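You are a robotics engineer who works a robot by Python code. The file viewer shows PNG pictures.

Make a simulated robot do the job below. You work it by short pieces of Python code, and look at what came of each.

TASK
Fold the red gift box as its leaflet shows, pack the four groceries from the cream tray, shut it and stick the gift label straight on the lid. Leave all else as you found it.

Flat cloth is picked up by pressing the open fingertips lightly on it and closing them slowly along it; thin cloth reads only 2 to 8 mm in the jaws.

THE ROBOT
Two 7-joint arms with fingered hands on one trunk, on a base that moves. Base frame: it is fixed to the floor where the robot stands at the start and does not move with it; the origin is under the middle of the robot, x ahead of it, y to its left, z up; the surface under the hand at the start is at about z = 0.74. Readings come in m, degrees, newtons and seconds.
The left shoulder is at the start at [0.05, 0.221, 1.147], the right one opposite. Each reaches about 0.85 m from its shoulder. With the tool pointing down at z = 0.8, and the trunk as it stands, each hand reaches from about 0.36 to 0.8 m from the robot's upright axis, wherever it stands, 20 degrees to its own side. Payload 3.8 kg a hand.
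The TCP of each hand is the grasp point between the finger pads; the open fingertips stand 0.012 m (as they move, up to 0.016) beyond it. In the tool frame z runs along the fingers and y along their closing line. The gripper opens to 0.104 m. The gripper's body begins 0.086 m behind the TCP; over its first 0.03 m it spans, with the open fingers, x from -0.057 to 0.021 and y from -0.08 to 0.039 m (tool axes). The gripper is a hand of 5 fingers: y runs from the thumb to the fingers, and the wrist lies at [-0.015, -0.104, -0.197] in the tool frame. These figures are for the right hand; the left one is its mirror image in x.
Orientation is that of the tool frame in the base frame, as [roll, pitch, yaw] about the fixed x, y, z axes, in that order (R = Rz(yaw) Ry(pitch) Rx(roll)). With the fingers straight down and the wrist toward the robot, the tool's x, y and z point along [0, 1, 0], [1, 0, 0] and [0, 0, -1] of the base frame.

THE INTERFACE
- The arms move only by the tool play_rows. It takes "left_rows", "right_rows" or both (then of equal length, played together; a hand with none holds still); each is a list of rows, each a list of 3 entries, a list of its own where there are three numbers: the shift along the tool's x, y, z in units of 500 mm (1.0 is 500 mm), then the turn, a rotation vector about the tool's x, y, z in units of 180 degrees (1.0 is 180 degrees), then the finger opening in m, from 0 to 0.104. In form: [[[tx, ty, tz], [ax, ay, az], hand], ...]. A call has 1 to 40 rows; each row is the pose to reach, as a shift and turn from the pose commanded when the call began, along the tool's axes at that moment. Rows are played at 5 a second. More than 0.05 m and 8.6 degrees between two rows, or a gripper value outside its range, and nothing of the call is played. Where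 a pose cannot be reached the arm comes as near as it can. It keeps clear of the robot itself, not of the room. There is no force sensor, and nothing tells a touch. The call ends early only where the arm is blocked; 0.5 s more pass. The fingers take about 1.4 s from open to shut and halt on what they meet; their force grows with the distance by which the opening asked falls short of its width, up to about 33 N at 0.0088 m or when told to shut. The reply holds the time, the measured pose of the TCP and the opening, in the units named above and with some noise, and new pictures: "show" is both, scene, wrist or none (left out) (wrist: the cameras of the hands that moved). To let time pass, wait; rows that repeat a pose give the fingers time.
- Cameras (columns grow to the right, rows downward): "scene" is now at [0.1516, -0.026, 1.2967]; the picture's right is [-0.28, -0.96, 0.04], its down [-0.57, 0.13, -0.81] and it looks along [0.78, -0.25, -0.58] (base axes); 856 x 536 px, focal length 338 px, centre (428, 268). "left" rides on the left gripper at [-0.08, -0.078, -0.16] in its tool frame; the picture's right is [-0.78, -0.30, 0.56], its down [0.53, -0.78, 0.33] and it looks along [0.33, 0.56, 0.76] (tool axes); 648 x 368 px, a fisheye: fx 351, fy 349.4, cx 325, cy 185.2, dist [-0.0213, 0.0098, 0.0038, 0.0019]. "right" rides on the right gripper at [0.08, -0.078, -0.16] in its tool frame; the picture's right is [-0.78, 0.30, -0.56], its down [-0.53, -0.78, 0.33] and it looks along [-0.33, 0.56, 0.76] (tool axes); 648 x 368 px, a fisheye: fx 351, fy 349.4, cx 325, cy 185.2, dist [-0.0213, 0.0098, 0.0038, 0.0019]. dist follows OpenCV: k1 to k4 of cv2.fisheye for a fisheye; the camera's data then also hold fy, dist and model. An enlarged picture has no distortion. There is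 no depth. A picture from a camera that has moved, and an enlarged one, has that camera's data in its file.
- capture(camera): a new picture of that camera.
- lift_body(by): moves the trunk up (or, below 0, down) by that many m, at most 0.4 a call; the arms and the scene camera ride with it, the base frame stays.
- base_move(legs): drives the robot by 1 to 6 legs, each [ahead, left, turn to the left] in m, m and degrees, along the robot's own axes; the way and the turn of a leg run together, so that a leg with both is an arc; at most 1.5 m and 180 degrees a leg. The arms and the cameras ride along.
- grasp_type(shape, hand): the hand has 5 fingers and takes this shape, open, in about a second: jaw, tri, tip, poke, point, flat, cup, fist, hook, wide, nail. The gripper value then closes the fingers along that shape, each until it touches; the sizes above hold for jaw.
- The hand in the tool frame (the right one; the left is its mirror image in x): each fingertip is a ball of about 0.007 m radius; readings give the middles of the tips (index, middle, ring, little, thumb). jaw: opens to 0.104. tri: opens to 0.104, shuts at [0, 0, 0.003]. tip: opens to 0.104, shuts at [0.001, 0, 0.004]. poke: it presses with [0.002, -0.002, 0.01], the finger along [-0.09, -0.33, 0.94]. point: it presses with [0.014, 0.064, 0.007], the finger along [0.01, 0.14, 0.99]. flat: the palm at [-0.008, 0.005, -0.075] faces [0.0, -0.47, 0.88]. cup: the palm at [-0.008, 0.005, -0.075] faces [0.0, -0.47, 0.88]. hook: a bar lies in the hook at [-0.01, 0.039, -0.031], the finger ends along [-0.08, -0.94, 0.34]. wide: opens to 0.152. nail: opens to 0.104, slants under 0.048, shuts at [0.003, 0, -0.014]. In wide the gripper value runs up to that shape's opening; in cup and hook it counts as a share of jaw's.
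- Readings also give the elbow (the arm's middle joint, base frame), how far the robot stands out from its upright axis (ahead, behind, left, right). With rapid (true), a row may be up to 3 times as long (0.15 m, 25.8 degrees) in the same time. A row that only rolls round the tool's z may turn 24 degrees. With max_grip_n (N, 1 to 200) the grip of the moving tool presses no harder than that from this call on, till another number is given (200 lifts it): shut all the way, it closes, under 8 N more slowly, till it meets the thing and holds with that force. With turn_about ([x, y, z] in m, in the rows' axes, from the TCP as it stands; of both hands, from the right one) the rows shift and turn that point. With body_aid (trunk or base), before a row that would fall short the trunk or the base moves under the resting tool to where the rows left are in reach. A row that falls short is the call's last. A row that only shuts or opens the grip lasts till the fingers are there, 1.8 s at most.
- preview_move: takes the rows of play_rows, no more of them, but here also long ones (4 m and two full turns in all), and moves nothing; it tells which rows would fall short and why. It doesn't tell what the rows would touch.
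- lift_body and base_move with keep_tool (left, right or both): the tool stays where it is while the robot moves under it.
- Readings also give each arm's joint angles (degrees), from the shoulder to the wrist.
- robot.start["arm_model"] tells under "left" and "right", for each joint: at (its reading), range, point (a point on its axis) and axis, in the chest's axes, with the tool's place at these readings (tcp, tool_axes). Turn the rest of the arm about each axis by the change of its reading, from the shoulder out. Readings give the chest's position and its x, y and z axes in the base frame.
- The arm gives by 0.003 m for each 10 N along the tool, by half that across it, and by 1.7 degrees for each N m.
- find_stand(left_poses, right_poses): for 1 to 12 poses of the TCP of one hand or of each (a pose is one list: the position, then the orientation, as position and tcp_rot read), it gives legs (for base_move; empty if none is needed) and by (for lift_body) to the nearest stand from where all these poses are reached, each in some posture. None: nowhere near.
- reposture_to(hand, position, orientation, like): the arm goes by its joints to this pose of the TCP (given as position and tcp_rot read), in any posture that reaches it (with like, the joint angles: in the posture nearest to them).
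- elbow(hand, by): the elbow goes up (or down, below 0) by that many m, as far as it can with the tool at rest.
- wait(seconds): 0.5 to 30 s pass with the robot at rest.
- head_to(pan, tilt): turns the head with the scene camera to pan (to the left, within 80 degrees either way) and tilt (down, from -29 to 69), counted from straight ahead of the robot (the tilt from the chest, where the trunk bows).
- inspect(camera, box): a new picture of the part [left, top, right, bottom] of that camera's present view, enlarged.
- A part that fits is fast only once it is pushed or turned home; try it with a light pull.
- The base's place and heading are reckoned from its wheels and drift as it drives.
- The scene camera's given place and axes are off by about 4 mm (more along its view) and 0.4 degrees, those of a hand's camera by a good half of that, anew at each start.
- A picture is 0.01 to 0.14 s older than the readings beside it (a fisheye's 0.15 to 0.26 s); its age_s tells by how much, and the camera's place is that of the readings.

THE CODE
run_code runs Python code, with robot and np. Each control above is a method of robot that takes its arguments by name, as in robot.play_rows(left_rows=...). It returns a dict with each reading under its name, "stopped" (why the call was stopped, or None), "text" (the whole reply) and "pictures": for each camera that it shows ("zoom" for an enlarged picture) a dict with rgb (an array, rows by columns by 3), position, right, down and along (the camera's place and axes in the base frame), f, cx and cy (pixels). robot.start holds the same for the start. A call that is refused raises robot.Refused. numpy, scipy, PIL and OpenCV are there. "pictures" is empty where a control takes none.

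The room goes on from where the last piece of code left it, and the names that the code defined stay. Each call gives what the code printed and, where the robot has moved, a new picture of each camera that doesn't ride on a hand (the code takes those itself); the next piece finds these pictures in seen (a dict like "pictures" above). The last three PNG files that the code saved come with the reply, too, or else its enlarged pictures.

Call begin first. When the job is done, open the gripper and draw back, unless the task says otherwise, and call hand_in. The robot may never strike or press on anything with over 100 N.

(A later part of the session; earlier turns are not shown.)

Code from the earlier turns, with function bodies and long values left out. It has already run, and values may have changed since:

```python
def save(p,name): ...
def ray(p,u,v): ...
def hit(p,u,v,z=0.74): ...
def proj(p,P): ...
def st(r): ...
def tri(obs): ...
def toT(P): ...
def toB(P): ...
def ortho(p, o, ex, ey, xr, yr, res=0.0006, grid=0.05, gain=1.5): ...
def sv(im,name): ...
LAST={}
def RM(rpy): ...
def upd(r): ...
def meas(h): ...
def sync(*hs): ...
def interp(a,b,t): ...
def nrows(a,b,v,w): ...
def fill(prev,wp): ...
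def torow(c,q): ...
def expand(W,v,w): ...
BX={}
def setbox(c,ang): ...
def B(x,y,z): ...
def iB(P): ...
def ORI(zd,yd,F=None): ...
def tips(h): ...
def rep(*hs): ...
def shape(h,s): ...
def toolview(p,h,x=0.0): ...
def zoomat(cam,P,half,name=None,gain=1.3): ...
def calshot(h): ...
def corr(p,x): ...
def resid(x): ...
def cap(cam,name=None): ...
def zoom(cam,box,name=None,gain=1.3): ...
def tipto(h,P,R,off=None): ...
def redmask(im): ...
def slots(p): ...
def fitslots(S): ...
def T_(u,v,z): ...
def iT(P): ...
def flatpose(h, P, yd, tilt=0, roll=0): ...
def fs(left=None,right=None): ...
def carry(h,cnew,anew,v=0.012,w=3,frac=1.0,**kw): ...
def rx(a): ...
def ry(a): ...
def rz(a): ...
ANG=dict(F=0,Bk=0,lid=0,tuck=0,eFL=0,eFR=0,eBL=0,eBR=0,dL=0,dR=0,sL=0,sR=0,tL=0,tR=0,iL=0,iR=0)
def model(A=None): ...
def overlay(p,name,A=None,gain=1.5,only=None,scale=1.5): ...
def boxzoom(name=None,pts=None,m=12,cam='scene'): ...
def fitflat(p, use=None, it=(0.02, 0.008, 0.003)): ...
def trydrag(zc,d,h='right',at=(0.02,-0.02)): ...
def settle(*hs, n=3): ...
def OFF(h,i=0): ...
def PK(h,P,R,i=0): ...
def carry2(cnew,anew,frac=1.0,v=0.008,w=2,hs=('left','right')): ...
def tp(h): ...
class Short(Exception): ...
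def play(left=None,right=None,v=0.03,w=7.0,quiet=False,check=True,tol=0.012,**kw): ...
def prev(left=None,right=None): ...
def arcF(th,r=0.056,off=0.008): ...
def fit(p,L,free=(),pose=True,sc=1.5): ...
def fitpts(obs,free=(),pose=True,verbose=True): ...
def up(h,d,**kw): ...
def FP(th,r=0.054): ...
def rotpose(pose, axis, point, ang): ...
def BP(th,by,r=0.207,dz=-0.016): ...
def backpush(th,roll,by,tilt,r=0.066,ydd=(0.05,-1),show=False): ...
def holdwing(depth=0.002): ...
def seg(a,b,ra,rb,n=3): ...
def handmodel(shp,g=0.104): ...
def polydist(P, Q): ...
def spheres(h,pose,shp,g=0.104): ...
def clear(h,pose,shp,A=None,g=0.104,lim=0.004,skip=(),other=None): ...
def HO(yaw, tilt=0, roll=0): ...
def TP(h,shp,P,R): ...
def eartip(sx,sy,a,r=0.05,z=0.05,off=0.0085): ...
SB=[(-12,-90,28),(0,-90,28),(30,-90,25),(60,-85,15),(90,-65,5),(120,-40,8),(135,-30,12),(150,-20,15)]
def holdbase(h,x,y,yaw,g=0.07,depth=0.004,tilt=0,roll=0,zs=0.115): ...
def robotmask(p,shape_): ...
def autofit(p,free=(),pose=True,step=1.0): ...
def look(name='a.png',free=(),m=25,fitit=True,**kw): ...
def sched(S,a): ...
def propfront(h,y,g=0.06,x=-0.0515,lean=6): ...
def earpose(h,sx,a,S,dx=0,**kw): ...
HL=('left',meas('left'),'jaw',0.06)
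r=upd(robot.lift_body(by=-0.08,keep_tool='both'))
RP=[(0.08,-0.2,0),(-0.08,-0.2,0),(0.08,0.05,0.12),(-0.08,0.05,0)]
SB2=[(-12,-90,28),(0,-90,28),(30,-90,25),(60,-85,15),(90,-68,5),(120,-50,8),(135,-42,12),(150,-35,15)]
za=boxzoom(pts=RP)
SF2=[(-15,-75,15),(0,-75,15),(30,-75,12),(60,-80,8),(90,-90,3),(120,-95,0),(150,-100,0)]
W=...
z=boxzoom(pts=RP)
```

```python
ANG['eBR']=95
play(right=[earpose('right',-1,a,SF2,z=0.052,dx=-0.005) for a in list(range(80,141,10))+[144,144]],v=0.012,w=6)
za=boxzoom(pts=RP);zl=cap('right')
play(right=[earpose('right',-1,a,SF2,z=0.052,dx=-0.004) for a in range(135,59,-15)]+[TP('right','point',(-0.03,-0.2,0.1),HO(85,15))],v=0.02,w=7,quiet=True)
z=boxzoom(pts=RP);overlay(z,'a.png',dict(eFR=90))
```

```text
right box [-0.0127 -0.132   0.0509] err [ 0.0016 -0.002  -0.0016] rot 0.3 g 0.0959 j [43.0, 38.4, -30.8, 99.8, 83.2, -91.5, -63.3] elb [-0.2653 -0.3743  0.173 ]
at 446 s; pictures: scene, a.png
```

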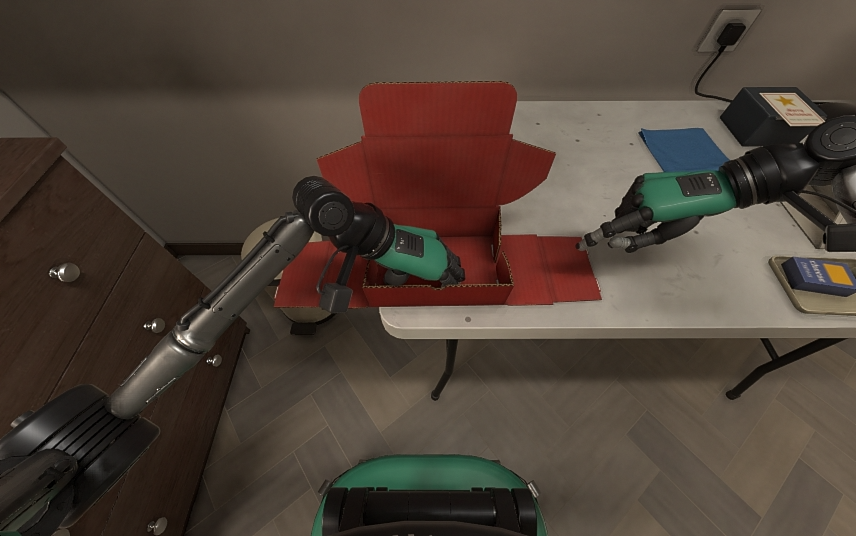

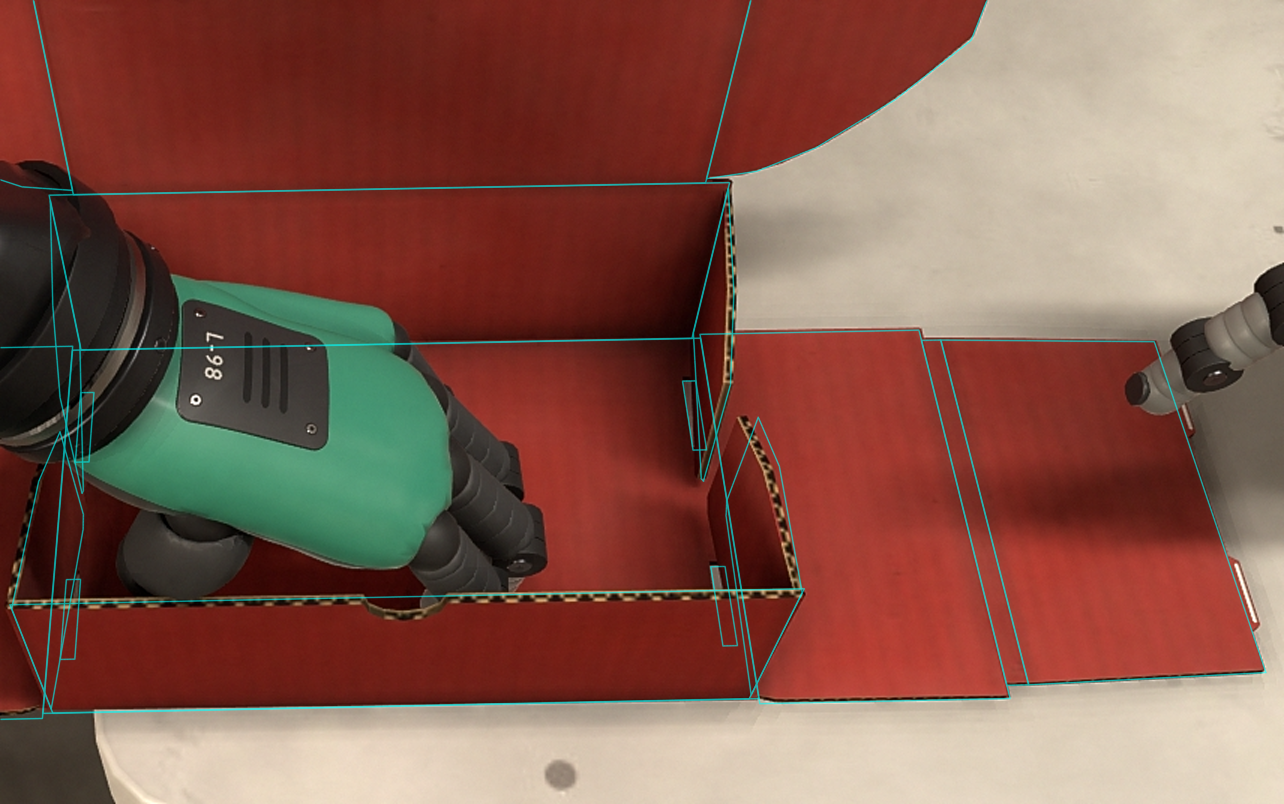

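```python
ANG['eFR']=95
play(left=[(B(-0.05,0.025,0.012),HO(-90,0,-3)),(B(-0.04,0.025,0.035),HO(-90,0,-6)),(B(-0.035,0.03,0.12),HO(-90,0,-3)),(B(-0.03,0.22,0.12),HO(-90,0,0))],v=0.015,tol=0.02,quiet=True)
shape('left','point');shape('right','flat')
z=look(free=['lid','sL'])
def flatR(P,tilt=15,yd=(0,1)): return flatpose('right',P,yd,tilt)
W=[flatR((0,-0.29,0.09)),flatR((0,-0.29,0.013)),flatR((0,-0.2,0.013))]
print(prev(right=W));print([ (n_,round(q[2]-r_,3)) for n_,q,r_ in spheres('right',W[1],'flat') if q[2]-r_<0.008])
print(iT(B(0,-0.55,0)))
```

```text
shift [0.0021 0.0001] dyaw 0.0 box [ 0.1099 -0.0867] yaw 1.2 {'lid': 2.3, 'sL': -1.8}
every row is in reach
[('mid', np.float64(0.006))]
[ 0.1218 -0.6366  0.    ]
at 454 s; pictures: scene, a.png
```

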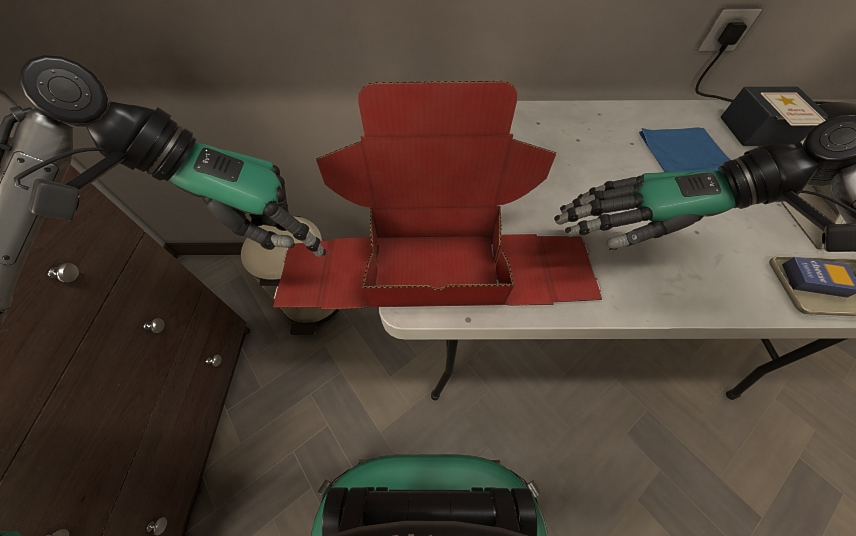

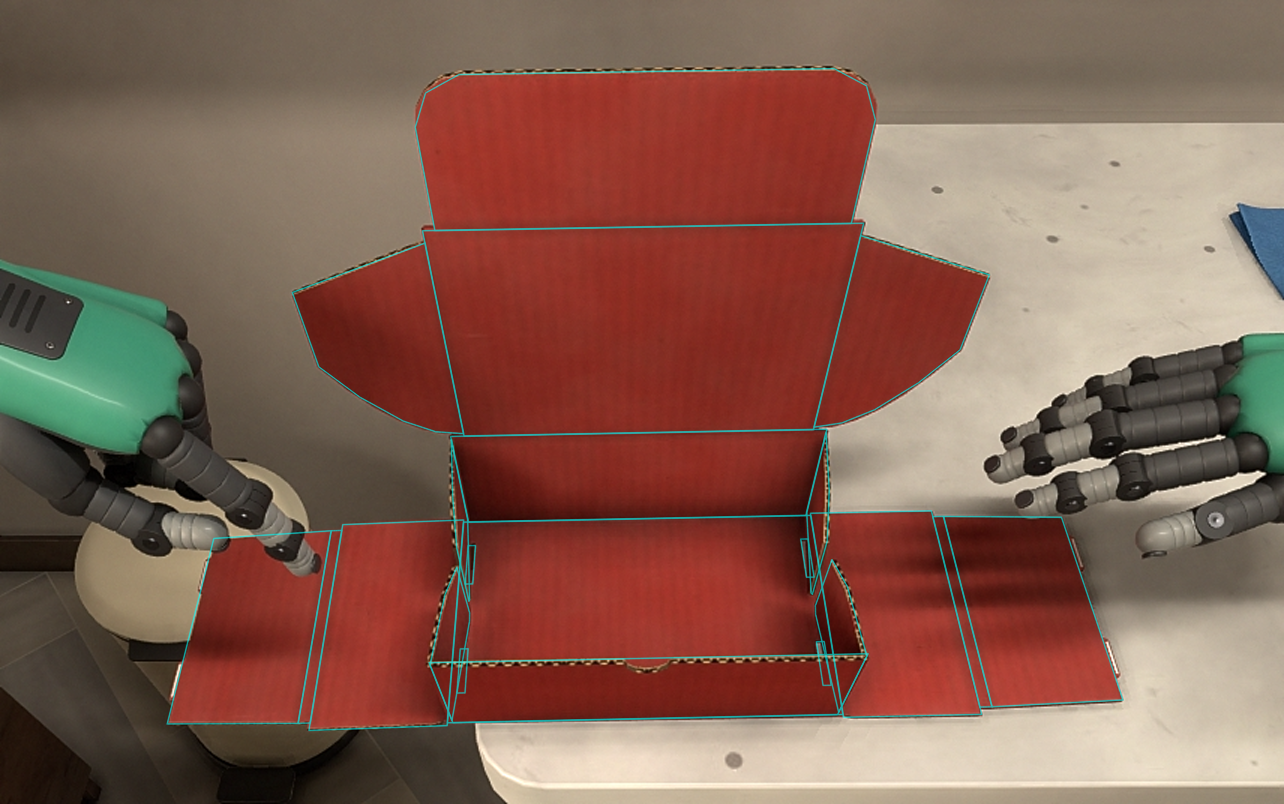

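```python
play(right=W[:1],left=[TP('left','point',(0,0.14,0.07),HO(-90))],quiet=True)
play(right=[flatR((0,-0.29,0.025))],left=[TP('left','point',(0.005,0.14,0.02),HO(-90))],quiet=True);settle('left','right',n=2)
play(right=[flatR((0,-0.285,0.011))],left=[TP('left','point',(0.005,0.14,-0.003),HO(-90))],v=0.004)
tp('left');tp('right')
z=look(fitit=False,m=50);cap('right','b.png')
```

```text
left box [ 0.0201  0.2027 -0.0021] err [ 0.0011 -0.0003  0.0004] rot 0.1 g 0.0 j [34.9, 36.9, -22.2, 92.6, 76.7, -87.0, -66.3] elb [-0.276   0.4075  0.1528]
right box [-0.0097 -0.3811 -0.0357] err [-0.0004  0.0015 -0.0002] rot 0.2 g 0.0959 j [40.7, 45.5, -15.0, 51.4, 96.2, -100.2, -108.2] elb [-0.2913 -0.405   0.1921]
left [[0.0063, 0.1396, -0.0021], [0.0301, 0.2098, 0.0555], [0.0453, 0.2128, 0.0604], [0.0577, 0.2126, 0.0645], [0.0026, 0.1723, 0.0246]]
right [[-0.0228, -0.2947, 0.0139], [0.0015, -0.2834, 0.0099], [0.0225, -0.294, 0.012], [0.0449, -0.3169, 0.0205], [-0.05, -0.3385, 0.0231]]
at 460 s; pictures: scene, a.png, b.png
```

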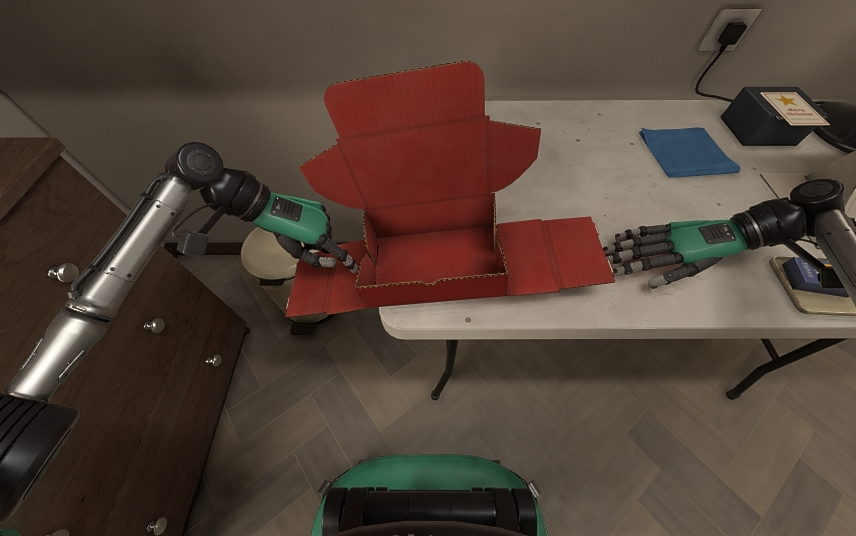

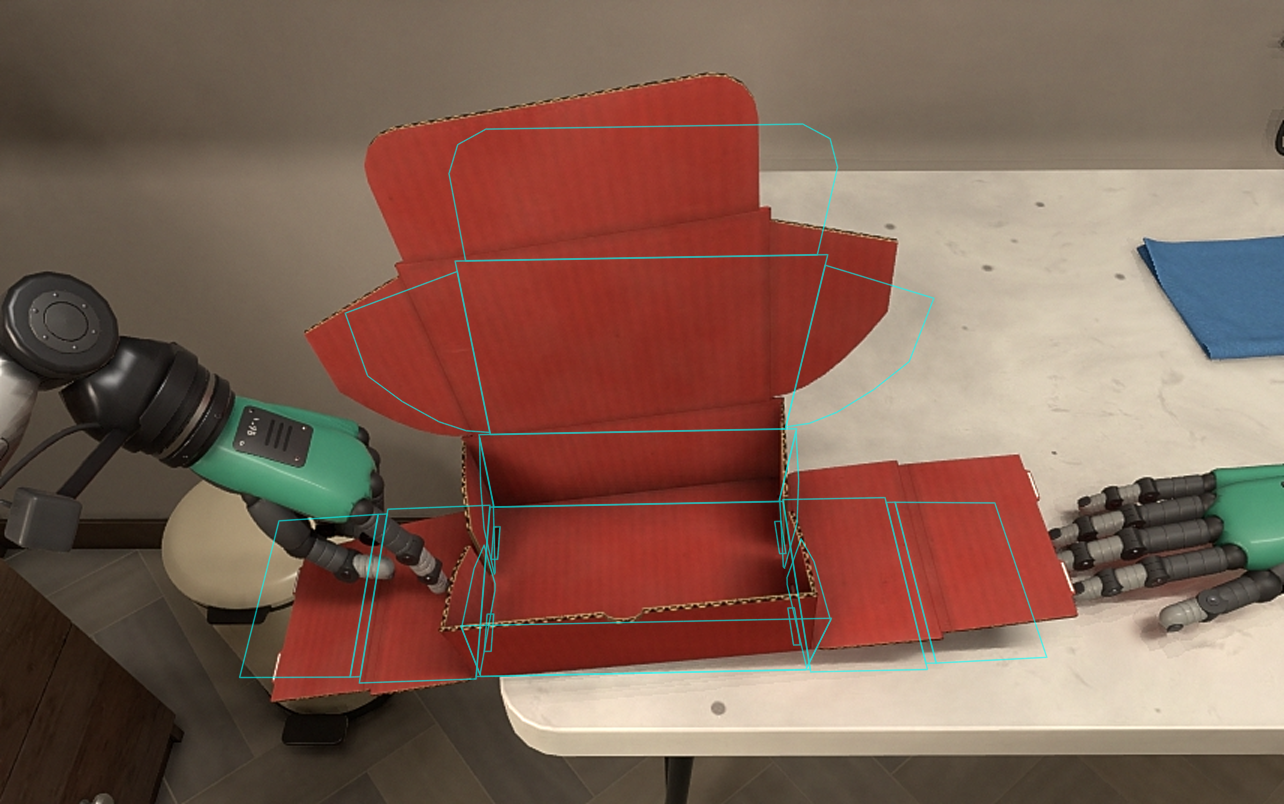

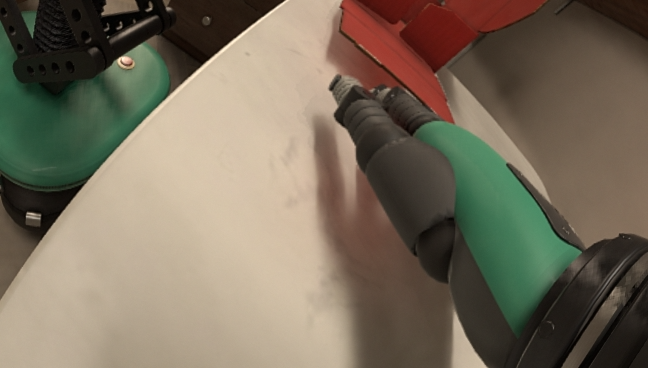

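```python
play(right=[flatR((0,-0.24,0.011))],v=0.012,quiet=True)
play(left=[TP('left','point',(0.005,0.14,0.02),HO(-90))],v=0.003,quiet=True)
play(left=[TP('left','point',(0.0,0.15,0.13),HO(-90))],quiet=True)
shape('left','jaw')
ANG.update(sR=6,sL=-2);z=look(free=['sR','sL'])
print(clear('left',(B(-0.012,0.042,0.012),HO(-90)),'jaw',g=0.04))
```

```text
shift [0.004  0.0036] dyaw 0.1 box [ 0.1138 -0.0831] yaw 1.4 {'sR': 8.3, 'sL': -5.7}
['idx-base -0', 'mid-base -1', 'ring-base 3', 'thumb-base 0', 'thumb-eFL 3']
at 465 s; pictures: scene, a.png
```

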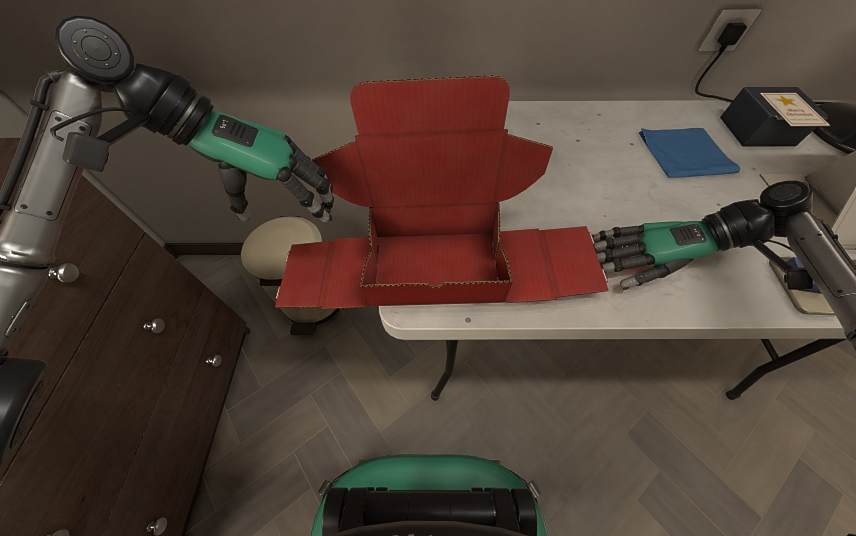

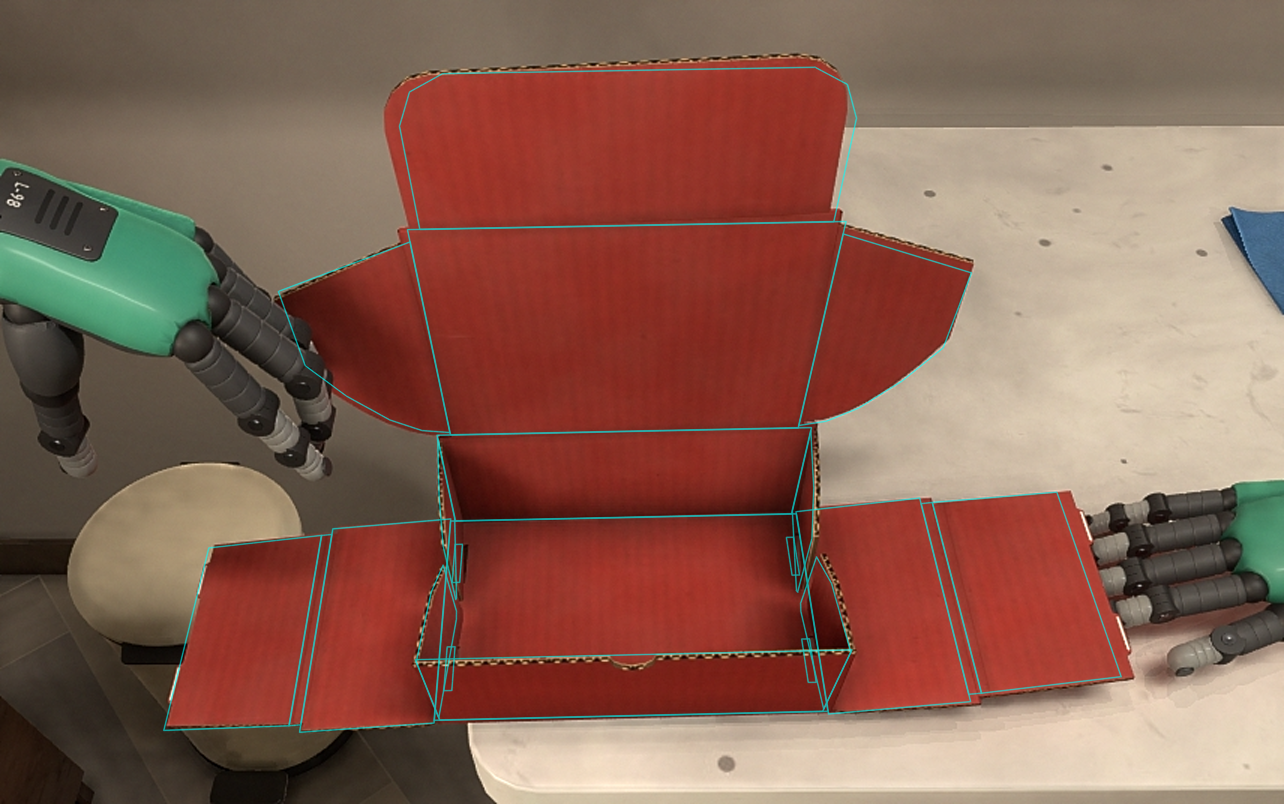

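```python
setbox(B(-0.001,-0.003,0),BX['a'])
holdbase('left',-0.015,0.032,-90,g=0.04)
def sidetip(sy,th,r,off=0.0085,x=-0.008):
    t=np.radians(th);return np.array([x,sy*(0.1085+r*np.cos(t)+off*np.sin(t)),0.0014+r*np.sin(t)-off*np.cos(t)])
W=[flatR(sidetip(-1,th,r)) for th,r in[(12,0.125),(20,0.115),(28,0.1),(36,0.085),(45,0.07),(53,0.066),(60,0.066)]]
play(right=W,v=0.01)
ANG.update(sR=60,sL=-3);z=look(free=['sR','iR','sL','lid'])
```

```text
left box [-0.0153  0.0319  0.0143] err [-0.0003 -0.0001  0.0103] rot 0.4 g 0.0412 j [40.4, 23.7, -38.0, 99.9, 64.0, -81.6, -45.4] elb [-0.2483  0.3411  0.1348]
right box [-0.0197 -0.2463  0.0092] err [-0.0024  0.0002  0.0014] rot 0.2 g 0.0959 j [28.6, 45.1, -13.9, 85.5, 98.4, -88.8, -83.4] elb [-0.3346 -0.4055  0.169 ]
shift [-0.0014  0.0008] dyaw -0.9 box [ 0.1114 -0.0853] yaw 0.5 {'sR': 60.8, 'iR': 2.3, 'sL': -2.3, 'lid': 2.6}
at 475 s; pictures: scene, a.png
```

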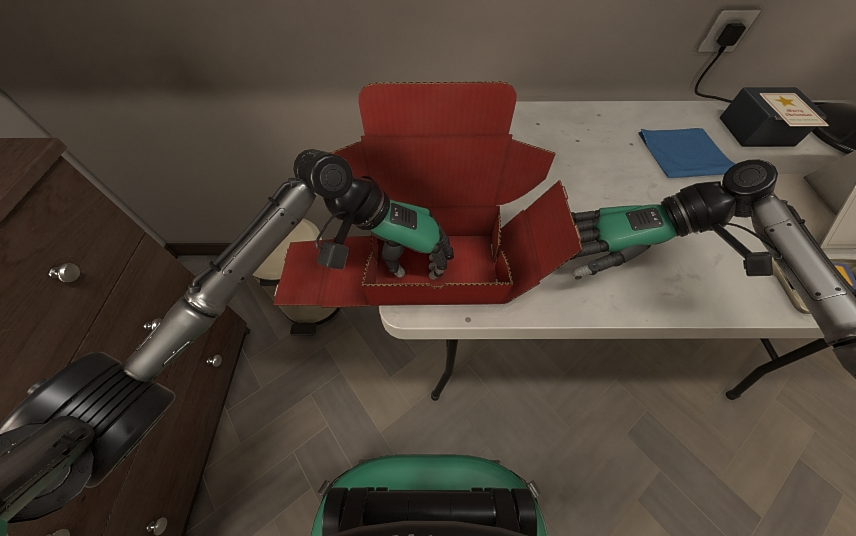

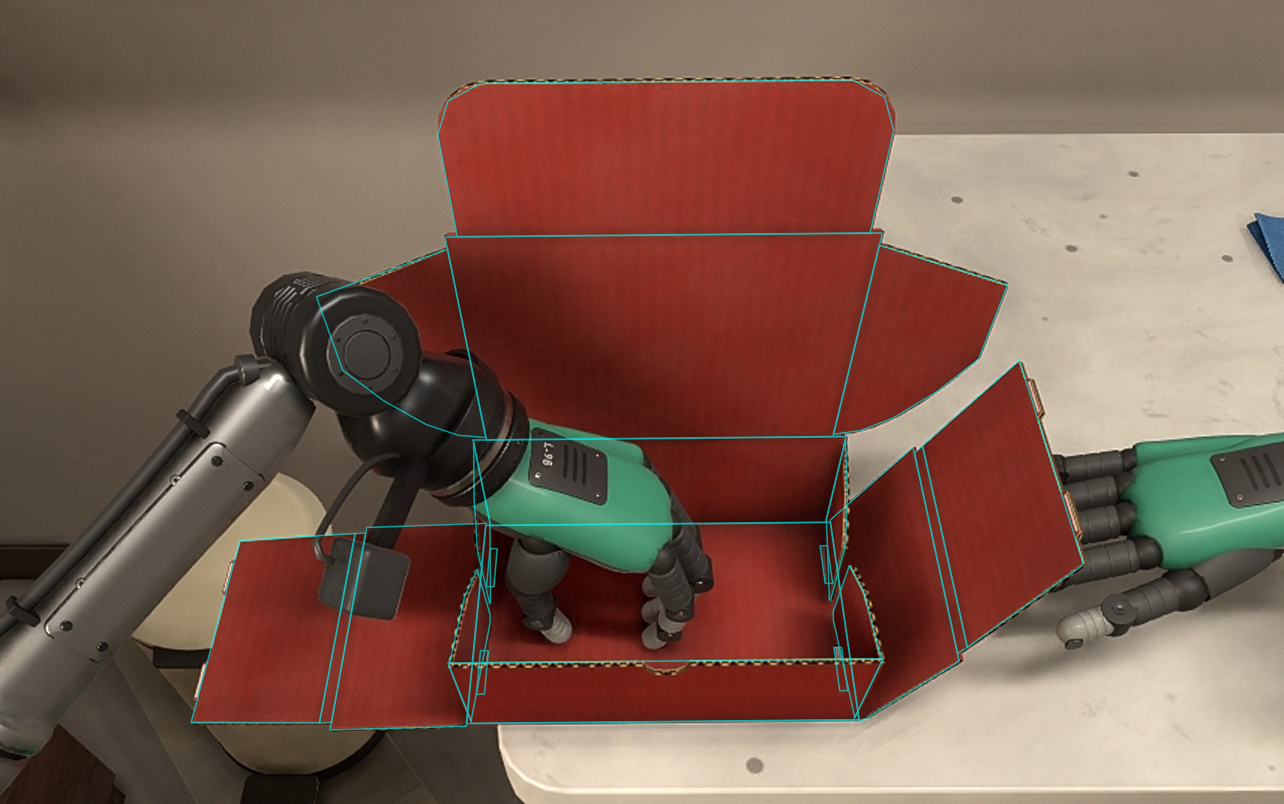

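```python
play(right=[flatR(sidetip(-1,th,0.066)) for th in(66,72,78,84,88,91)],v=0.005)
tp('right')
ANG.update(sR=89);z=look(free=['sR','iR','lid']);cap('right','b.png')
```

```text
right box [-0.0184 -0.2145  0.0218] err [-0.0011 -0.001   0.0008] rot 0.2 g 0.0959 j [27.8, 45.1, -15.2, 91.8, 98.3, -85.5, -77.8] elb [-0.3272 -0.4106  0.1668]
right [[-0.0317, -0.1281, 0.0712], [-0.0092, -0.118, 0.0673], [0.0136, -0.1268, 0.0699], [0.0361, -0.1502, 0.078], [-0.0589, -0.1719, 0.0805]]
shift [ 0.0002 -0.    ] dyaw 0.1 box [ 0.1117 -0.0853] yaw 0.6 {'sR': 90.4, 'iR': 4.2, 'lid': 2.6}
at 478 s; pictures: scene, a.png, b.png
```

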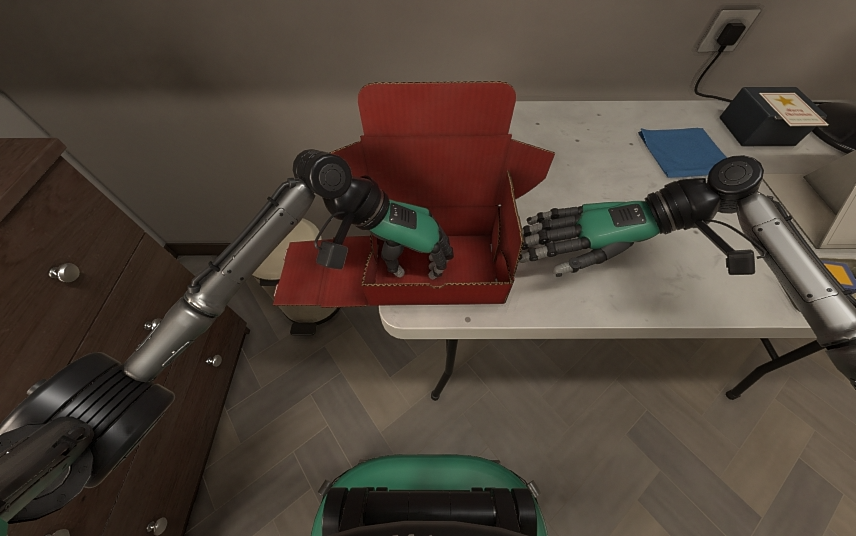

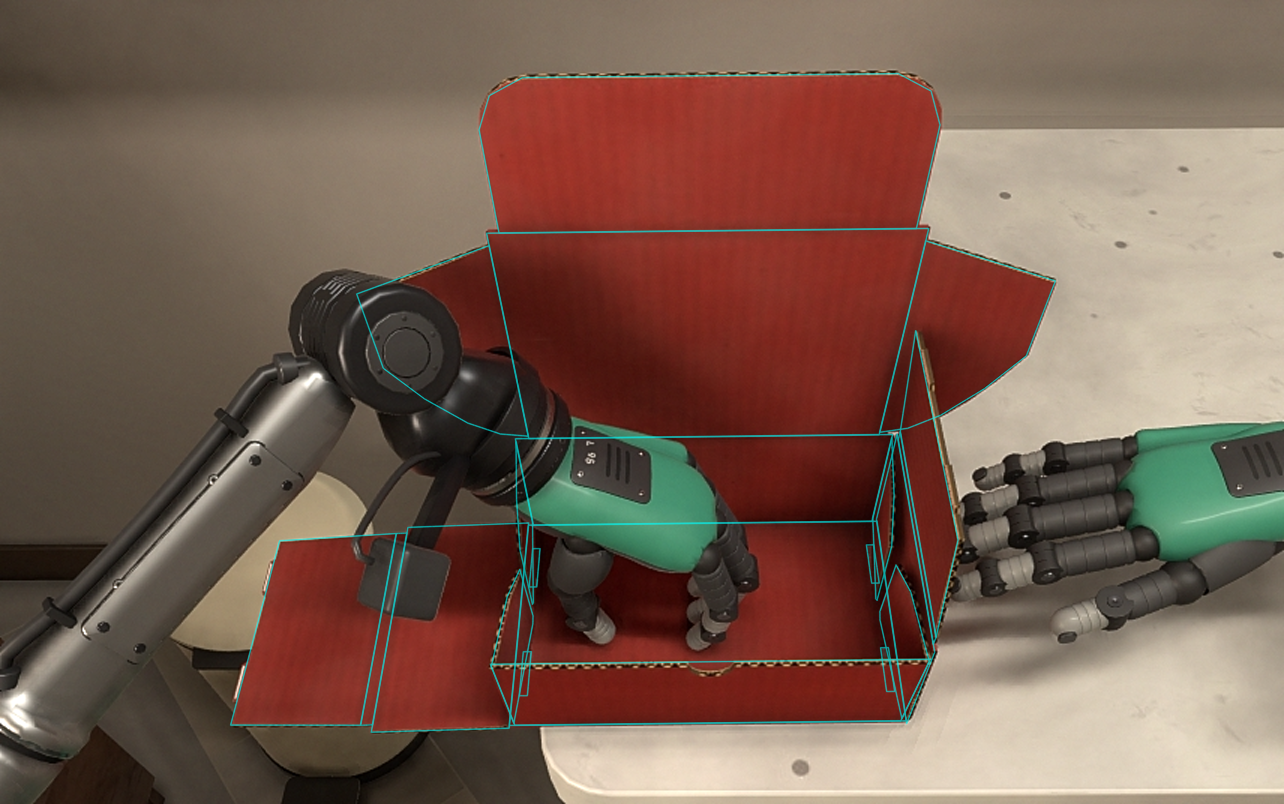

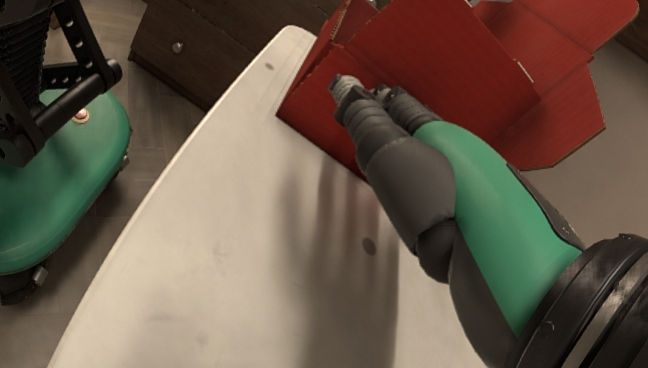

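```python
upd(robot.wait(seconds=30))
play(right=[flatR(sidetip(-1,th,0.066)) for th in(80,65,50)]+[flatR((-0.008,-0.22,0.06))],v=0.012,quiet=True)
ANG.update(sR=70,iR=0);z=look(free=['sR','iR'],step=2)
```

```text
shift [0.0003 0.0027] dyaw 0.2 box [ 0.1119 -0.0826] yaw 0.8 {'sR': 68.0, 'iR': 4.0}
at 511 s; pictures: scene, a.png
```

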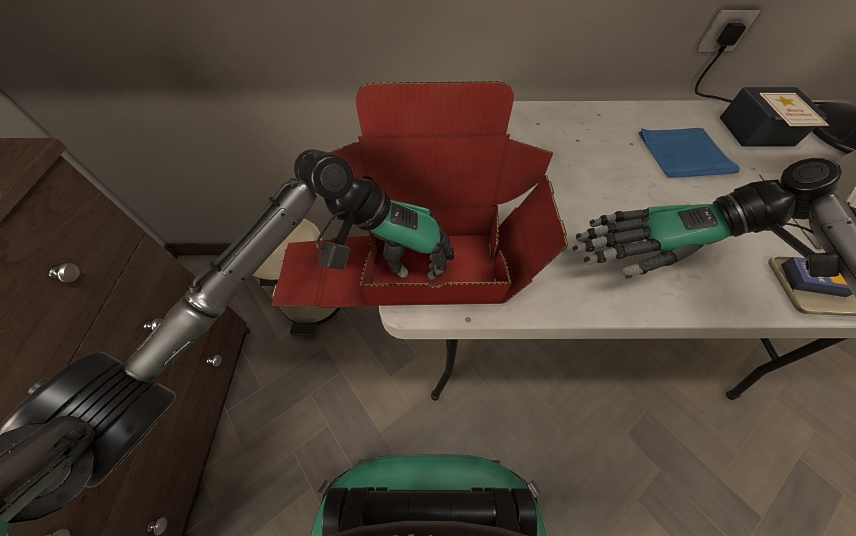

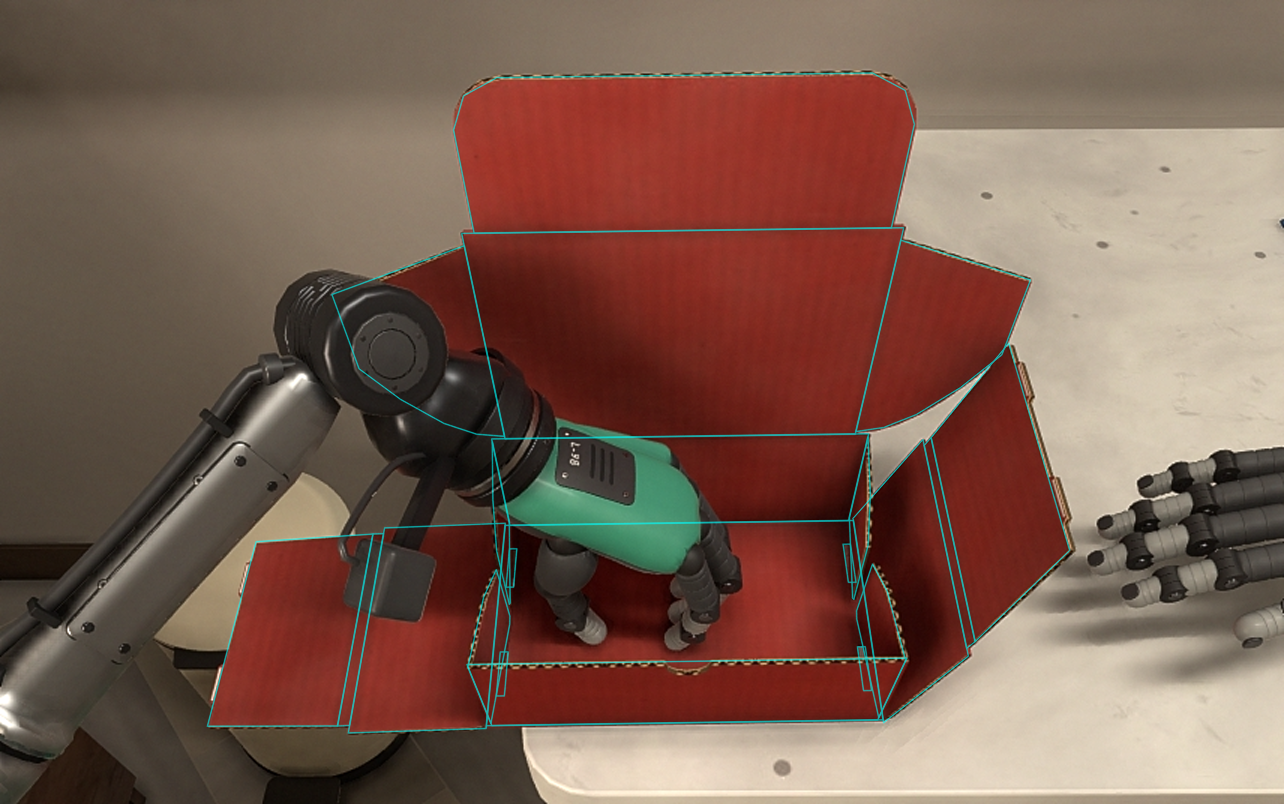

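```python
play(right=[flatR((-0.008,-0.25,0.12),tilt=10)],quiet=True);shape('right','jaw')
up('left',0.024,v=0.006,tol=0.02)
play(left=[(B(-0.012,0.048,0.028),HO(-90),0.025)],quiet=True);settle('left',n=2)
play(left=[(B(-0.012,0.048,0.004),HO(-90))],v=0.006,tol=0.02);tp('left')
def rollpose(h,phi,r,tilt,ths=None,g=None,x=-0.011,off=0.0085,ds=0.0):
    sy=1 if h=='left' else -1;f=np.radians(phi);m=np.radians(90+(phi-90)/2);t=np.radians(tilt)
    Hh=np.array([0.1085,0.0774])+0.0067*np.array([np.cos(m),np.sin(m)])
    F=Hh+r*np.array([np.cos(f),np.sin(f)])+off*np.array([np.sin(f),-np.cos(f)])+[ds,0]
    y=np.array([-np.cos(t),np.sin(t)]);zz=np.array([-np.sin(t),-np.cos(t)])
    hh=g/2+0.007 if g is not None else (ths+ds-F[0])/(2*np.cos(t))
    C=F-hh*y-0.003*zz
    return (B(x,sy*C[0],C[1]),HO(-90*sy,tilt),max(0,2*hh-0.014))
def rollA(s,phi): return {'s'+s:90,'t'+s:(phi-90)/2,'i'+s:(phi-90)/2}
RO=[(90,0.058,15,None,0.085),(110,0.058,15,None,0.085),(130,0.058,17,None,0.07),(150,0.057,20,0.125,None),(165,0.056,20,0.121,None),(180,0.055,20,0.119,None),(195,0.055,18,0.1185,None),(210,0.055,15,0.118,None),(225,0.055,12,0.118,None),(240,0.055,8,0.118,None),(255,0.055,4,0.118,None)]
HL=('left',meas('left'),'jaw',0.025)
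for a in RO:
    q=rollpose('right',*a);print(a[0],iB(q[0]),round(q[2],3),clear('right',q,'jaw',rollA('R',a[0]),g=q[2],other=HL),[c for c in clear(*HL[:3],rollA('R',a[0]),g=0.025) if 'base' not in c])
q0=(B(-0.011,-0.23,0.11),HO(90,15),0.085)
print(prev(right=[q0]+[rollpose('right',*a) for a in RO]))
z=look(free=['sR','iR'])
```

```text
left box [-0.0118  0.0451  0.0137] err [ 0.0002 -0.0029  0.0097] rot 0.4 g 0.0261 j [40.6, 25.5, -36.8, 99.5, 65.9, -82.5, -47.4] elb [-0.2506  0.3446  0.135 ]
left [[-0.018, 0.0276, 0.0094], [-0.0004, 0.0266, 0.0098], [0.0151, 0.0253, 0.0126], [0.0317, 0.0226, 0.0257], [-0.0126, 0.067, 0.0105]]
90 [-0.011  -0.1656  0.1322] 0.085 ['idx-iR -1', 'mid-iR -2', 'ring-iR 0'] []
110 [-0.011  -0.1441  0.1315] 0.085 ['idx-iR 0', 'mid-iR -0', 'ring-iR 2'] []
130 [-0.011  -0.1165  0.1242] 0.07 ['idx-iR 1', 'mid-iR -0', 'ring-iR 3'] []
150 [-0.011  -0.0935  0.1101] 0.055 ['idx-iR 1', 'mid-iR -0', 'ring-iR 4'] []
165 [-0.011  -0.0878  0.0958] 0.059 ['idx-iR 1', 'mid-iR -0', 'ring-iR 4'] []
180 [-0.011  -0.0849  0.0807] 0.061 ['thumb-sR 2', 'idx-iR 1', 'mid-iR -0', 'ring-iR 4'] []
195 [-0.011  -0.0841  0.0668] 0.06 ['thumb-sR 2', 'idx-iR 1', 'mid-iR -0', 'ring-iR 3'] []
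210 [-0.011  -0.0852  0.0545] 0.056 ['thumb-sR 1', 'idx-iR 1', 'mid-iR -0', 'ring-iR 3'] []
225 [-0.011  -0.0883  0.0436] 0.048 ['thumb-sR 1', 'idx-iR 1', 'mid-iR 0', 'ring-iR 2'] []
240 [-0.011  -0.093   0.0352] 0.037 ['thumb-sR 1', 'idx-iR 0', 'mid-iR 0', 'ring-iR 2'] []
255 [-0.011  -0.0989  0.029 ] 0.025 ['thumb-sR 1', 'idx-iR 0', 'mid-iR 0', 'ring-iR 1', 'lit-iR 4'] []
every row is in reach
shift [-0.0001 -0.0002] dyaw 0.0 box [ 0.1119 -0.0828] yaw 0.9 {'sR': 67.9, 'iR': 4.3}
at 517 s; pictures: scene, a.png
```

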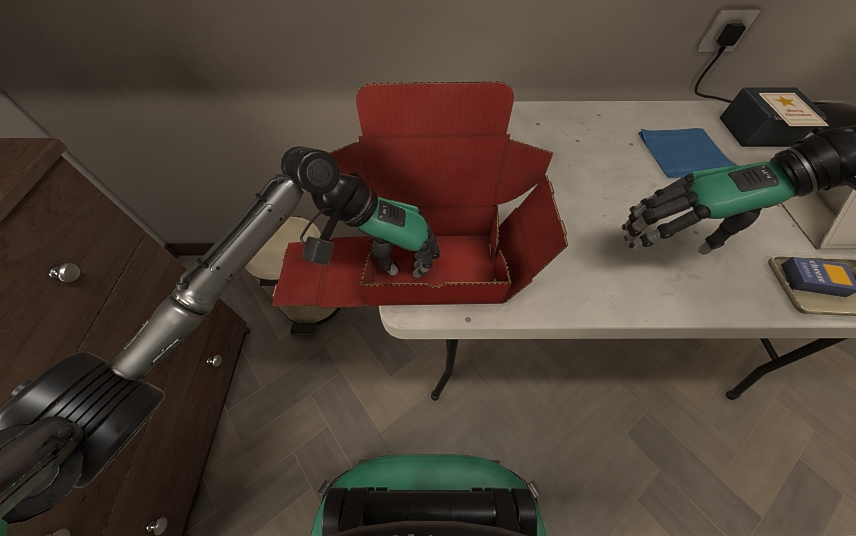

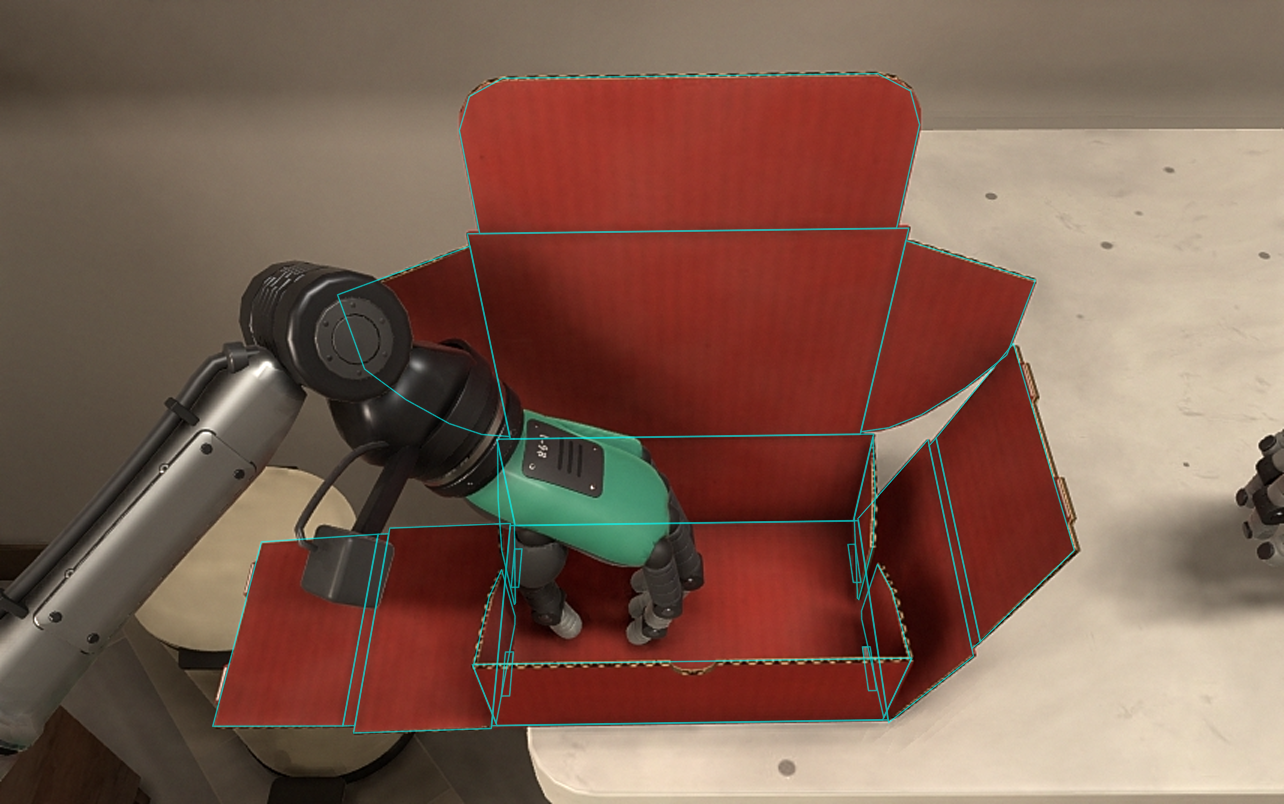

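```python
play(right=[(B(-0.011,-0.235,0.11),HO(90,20),0.06)],quiet=True);settle('right',n=2);tp('right')
RO=[(90,0.058,20,None,0.06),(110,0.058,20,None,0.06),(130,0.058,20,None,0.06),(150,0.057,20,None,0.06),(165,0.056,20,None,0.06),(180,0.055,20,None,0.06)]
play(right=[rollpose('right',*a) for a in RO],v=0.008);tp('right')
ANG.update(rollA('R',180));z=look(free=['lid']);overlay(cap('right'),'b.png');overlay(cap('left'),'c.png')
```

```text
right [[-0.018, -0.1972, 0.1181], [-0.0018, -0.1985, 0.1186], [0.0142, -0.1982, 0.1217], [0.0293, -0.2008, 0.1354], [-0.0124, -0.2683, 0.0935]]
right box [-0.0096 -0.0835  0.0803] err [ 0.0014  0.0011 -0.0005] rot 0.3 g 0.0602 j [35.8, 35.5, -23.6, 100.5, 93.4, -79.6, -60.8] elb [-0.2917 -0.3687  0.1493]
right [[-0.0154, -0.0468, 0.089], [0.0008, -0.0482, 0.0894], [0.0168, -0.0479, 0.0926], [0.032, -0.0505, 0.1062], [-0.0099, -0.1179, 0.0643]]
shift [0.0002 0.0002] dyaw 0.1 box [ 0.1121 -0.0827] yaw 0.9 {'lid': 3.2}
at 525 s; pictures: scene, a.png, b.png, c.png
```

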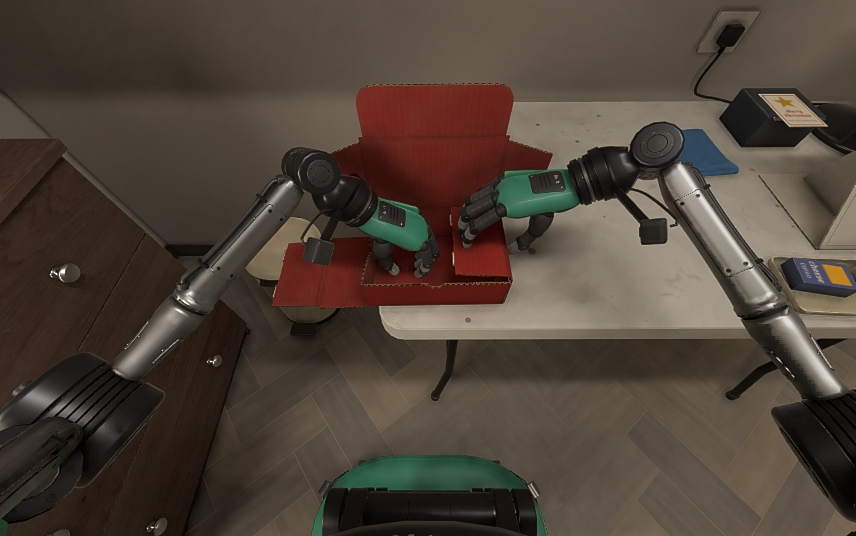

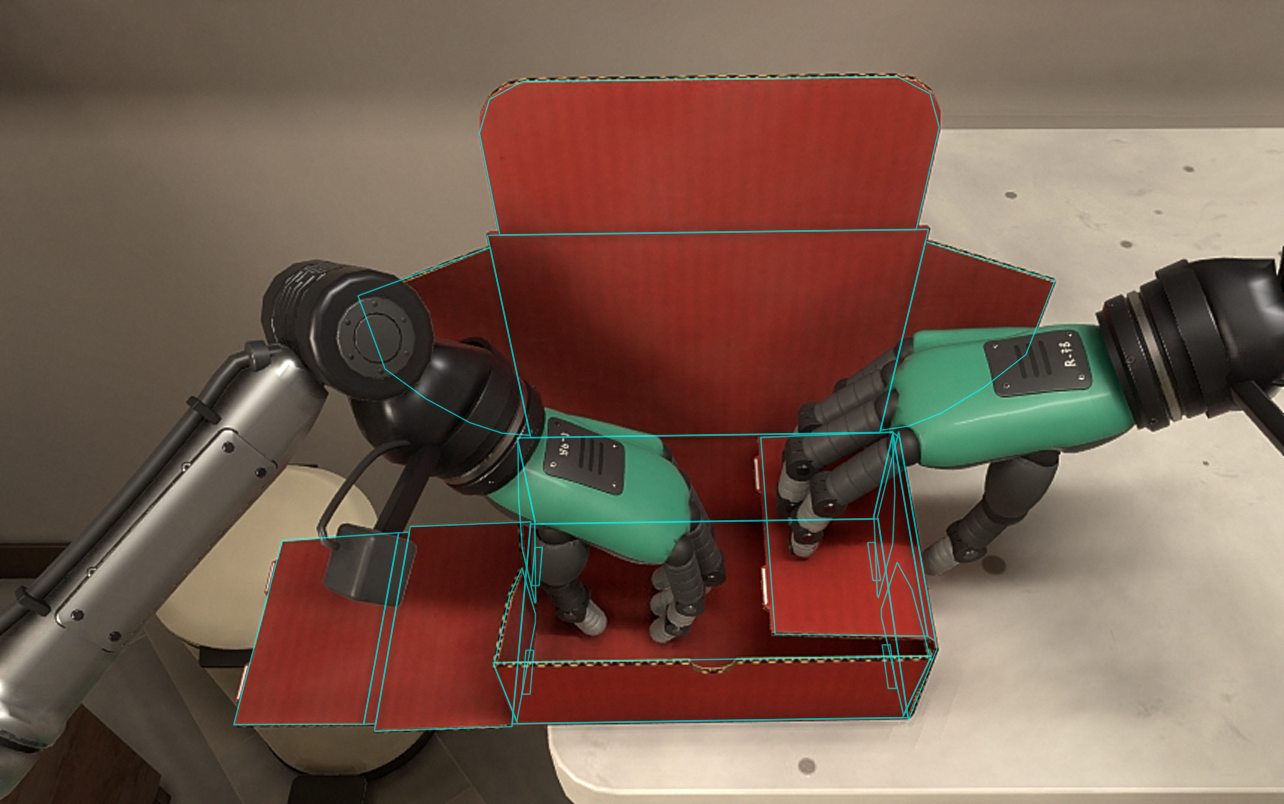

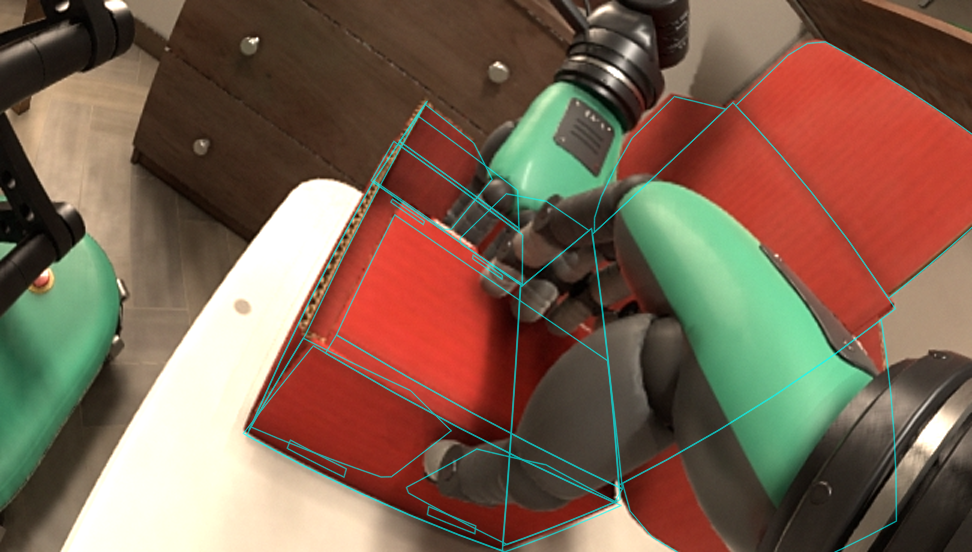

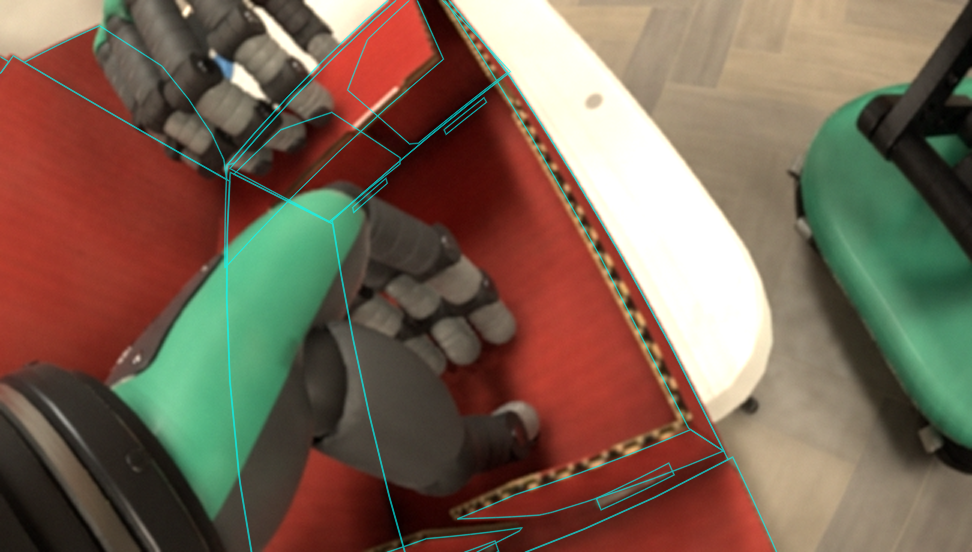

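```python
RO=[(195,0.055,18,0.1185,None),(210,0.055,15,0.118,None),(225,0.055,12,0.118,None),(238,0.055,8,0.118,None),(250,0.055,5,0.118,None)]
play(right=[rollpose('right',*a) for a in RO],v=0.004,w=2);tp('right')
ANG.update(rollA('R',250));z=boxzoom(pts=[(0.08,-0.15,0),(-0.08,-0.15,0),(0.08,0.02,0.12),(-0.08,0.02,0)]);overlay(z,'a.png');overlay(cap('right'),'b.png');zoomat('left',B(-0.01,-0.09,0.03),90,'c.png',gain=1.6)
```

```text
right box [-0.0106 -0.098   0.032 ] err [ 0.0004 -0.0012  0.0011] rot 0.0 g 0.0318 j [39.3, 36.2, -31.8, 100.0, 80.9, -81.3, -56.7] elb [-0.2796 -0.3706  0.1579]
right [[-0.0157, -0.0771, 0.0311], [0.0006, -0.0743, 0.0291], [0.0163, -0.0713, 0.0339], [0.0328, -0.0775, 0.0459], [-0.0106, -0.1165, 0.0284]]
at 529 s; pictures: scene, a.png, b.png, c.png
```

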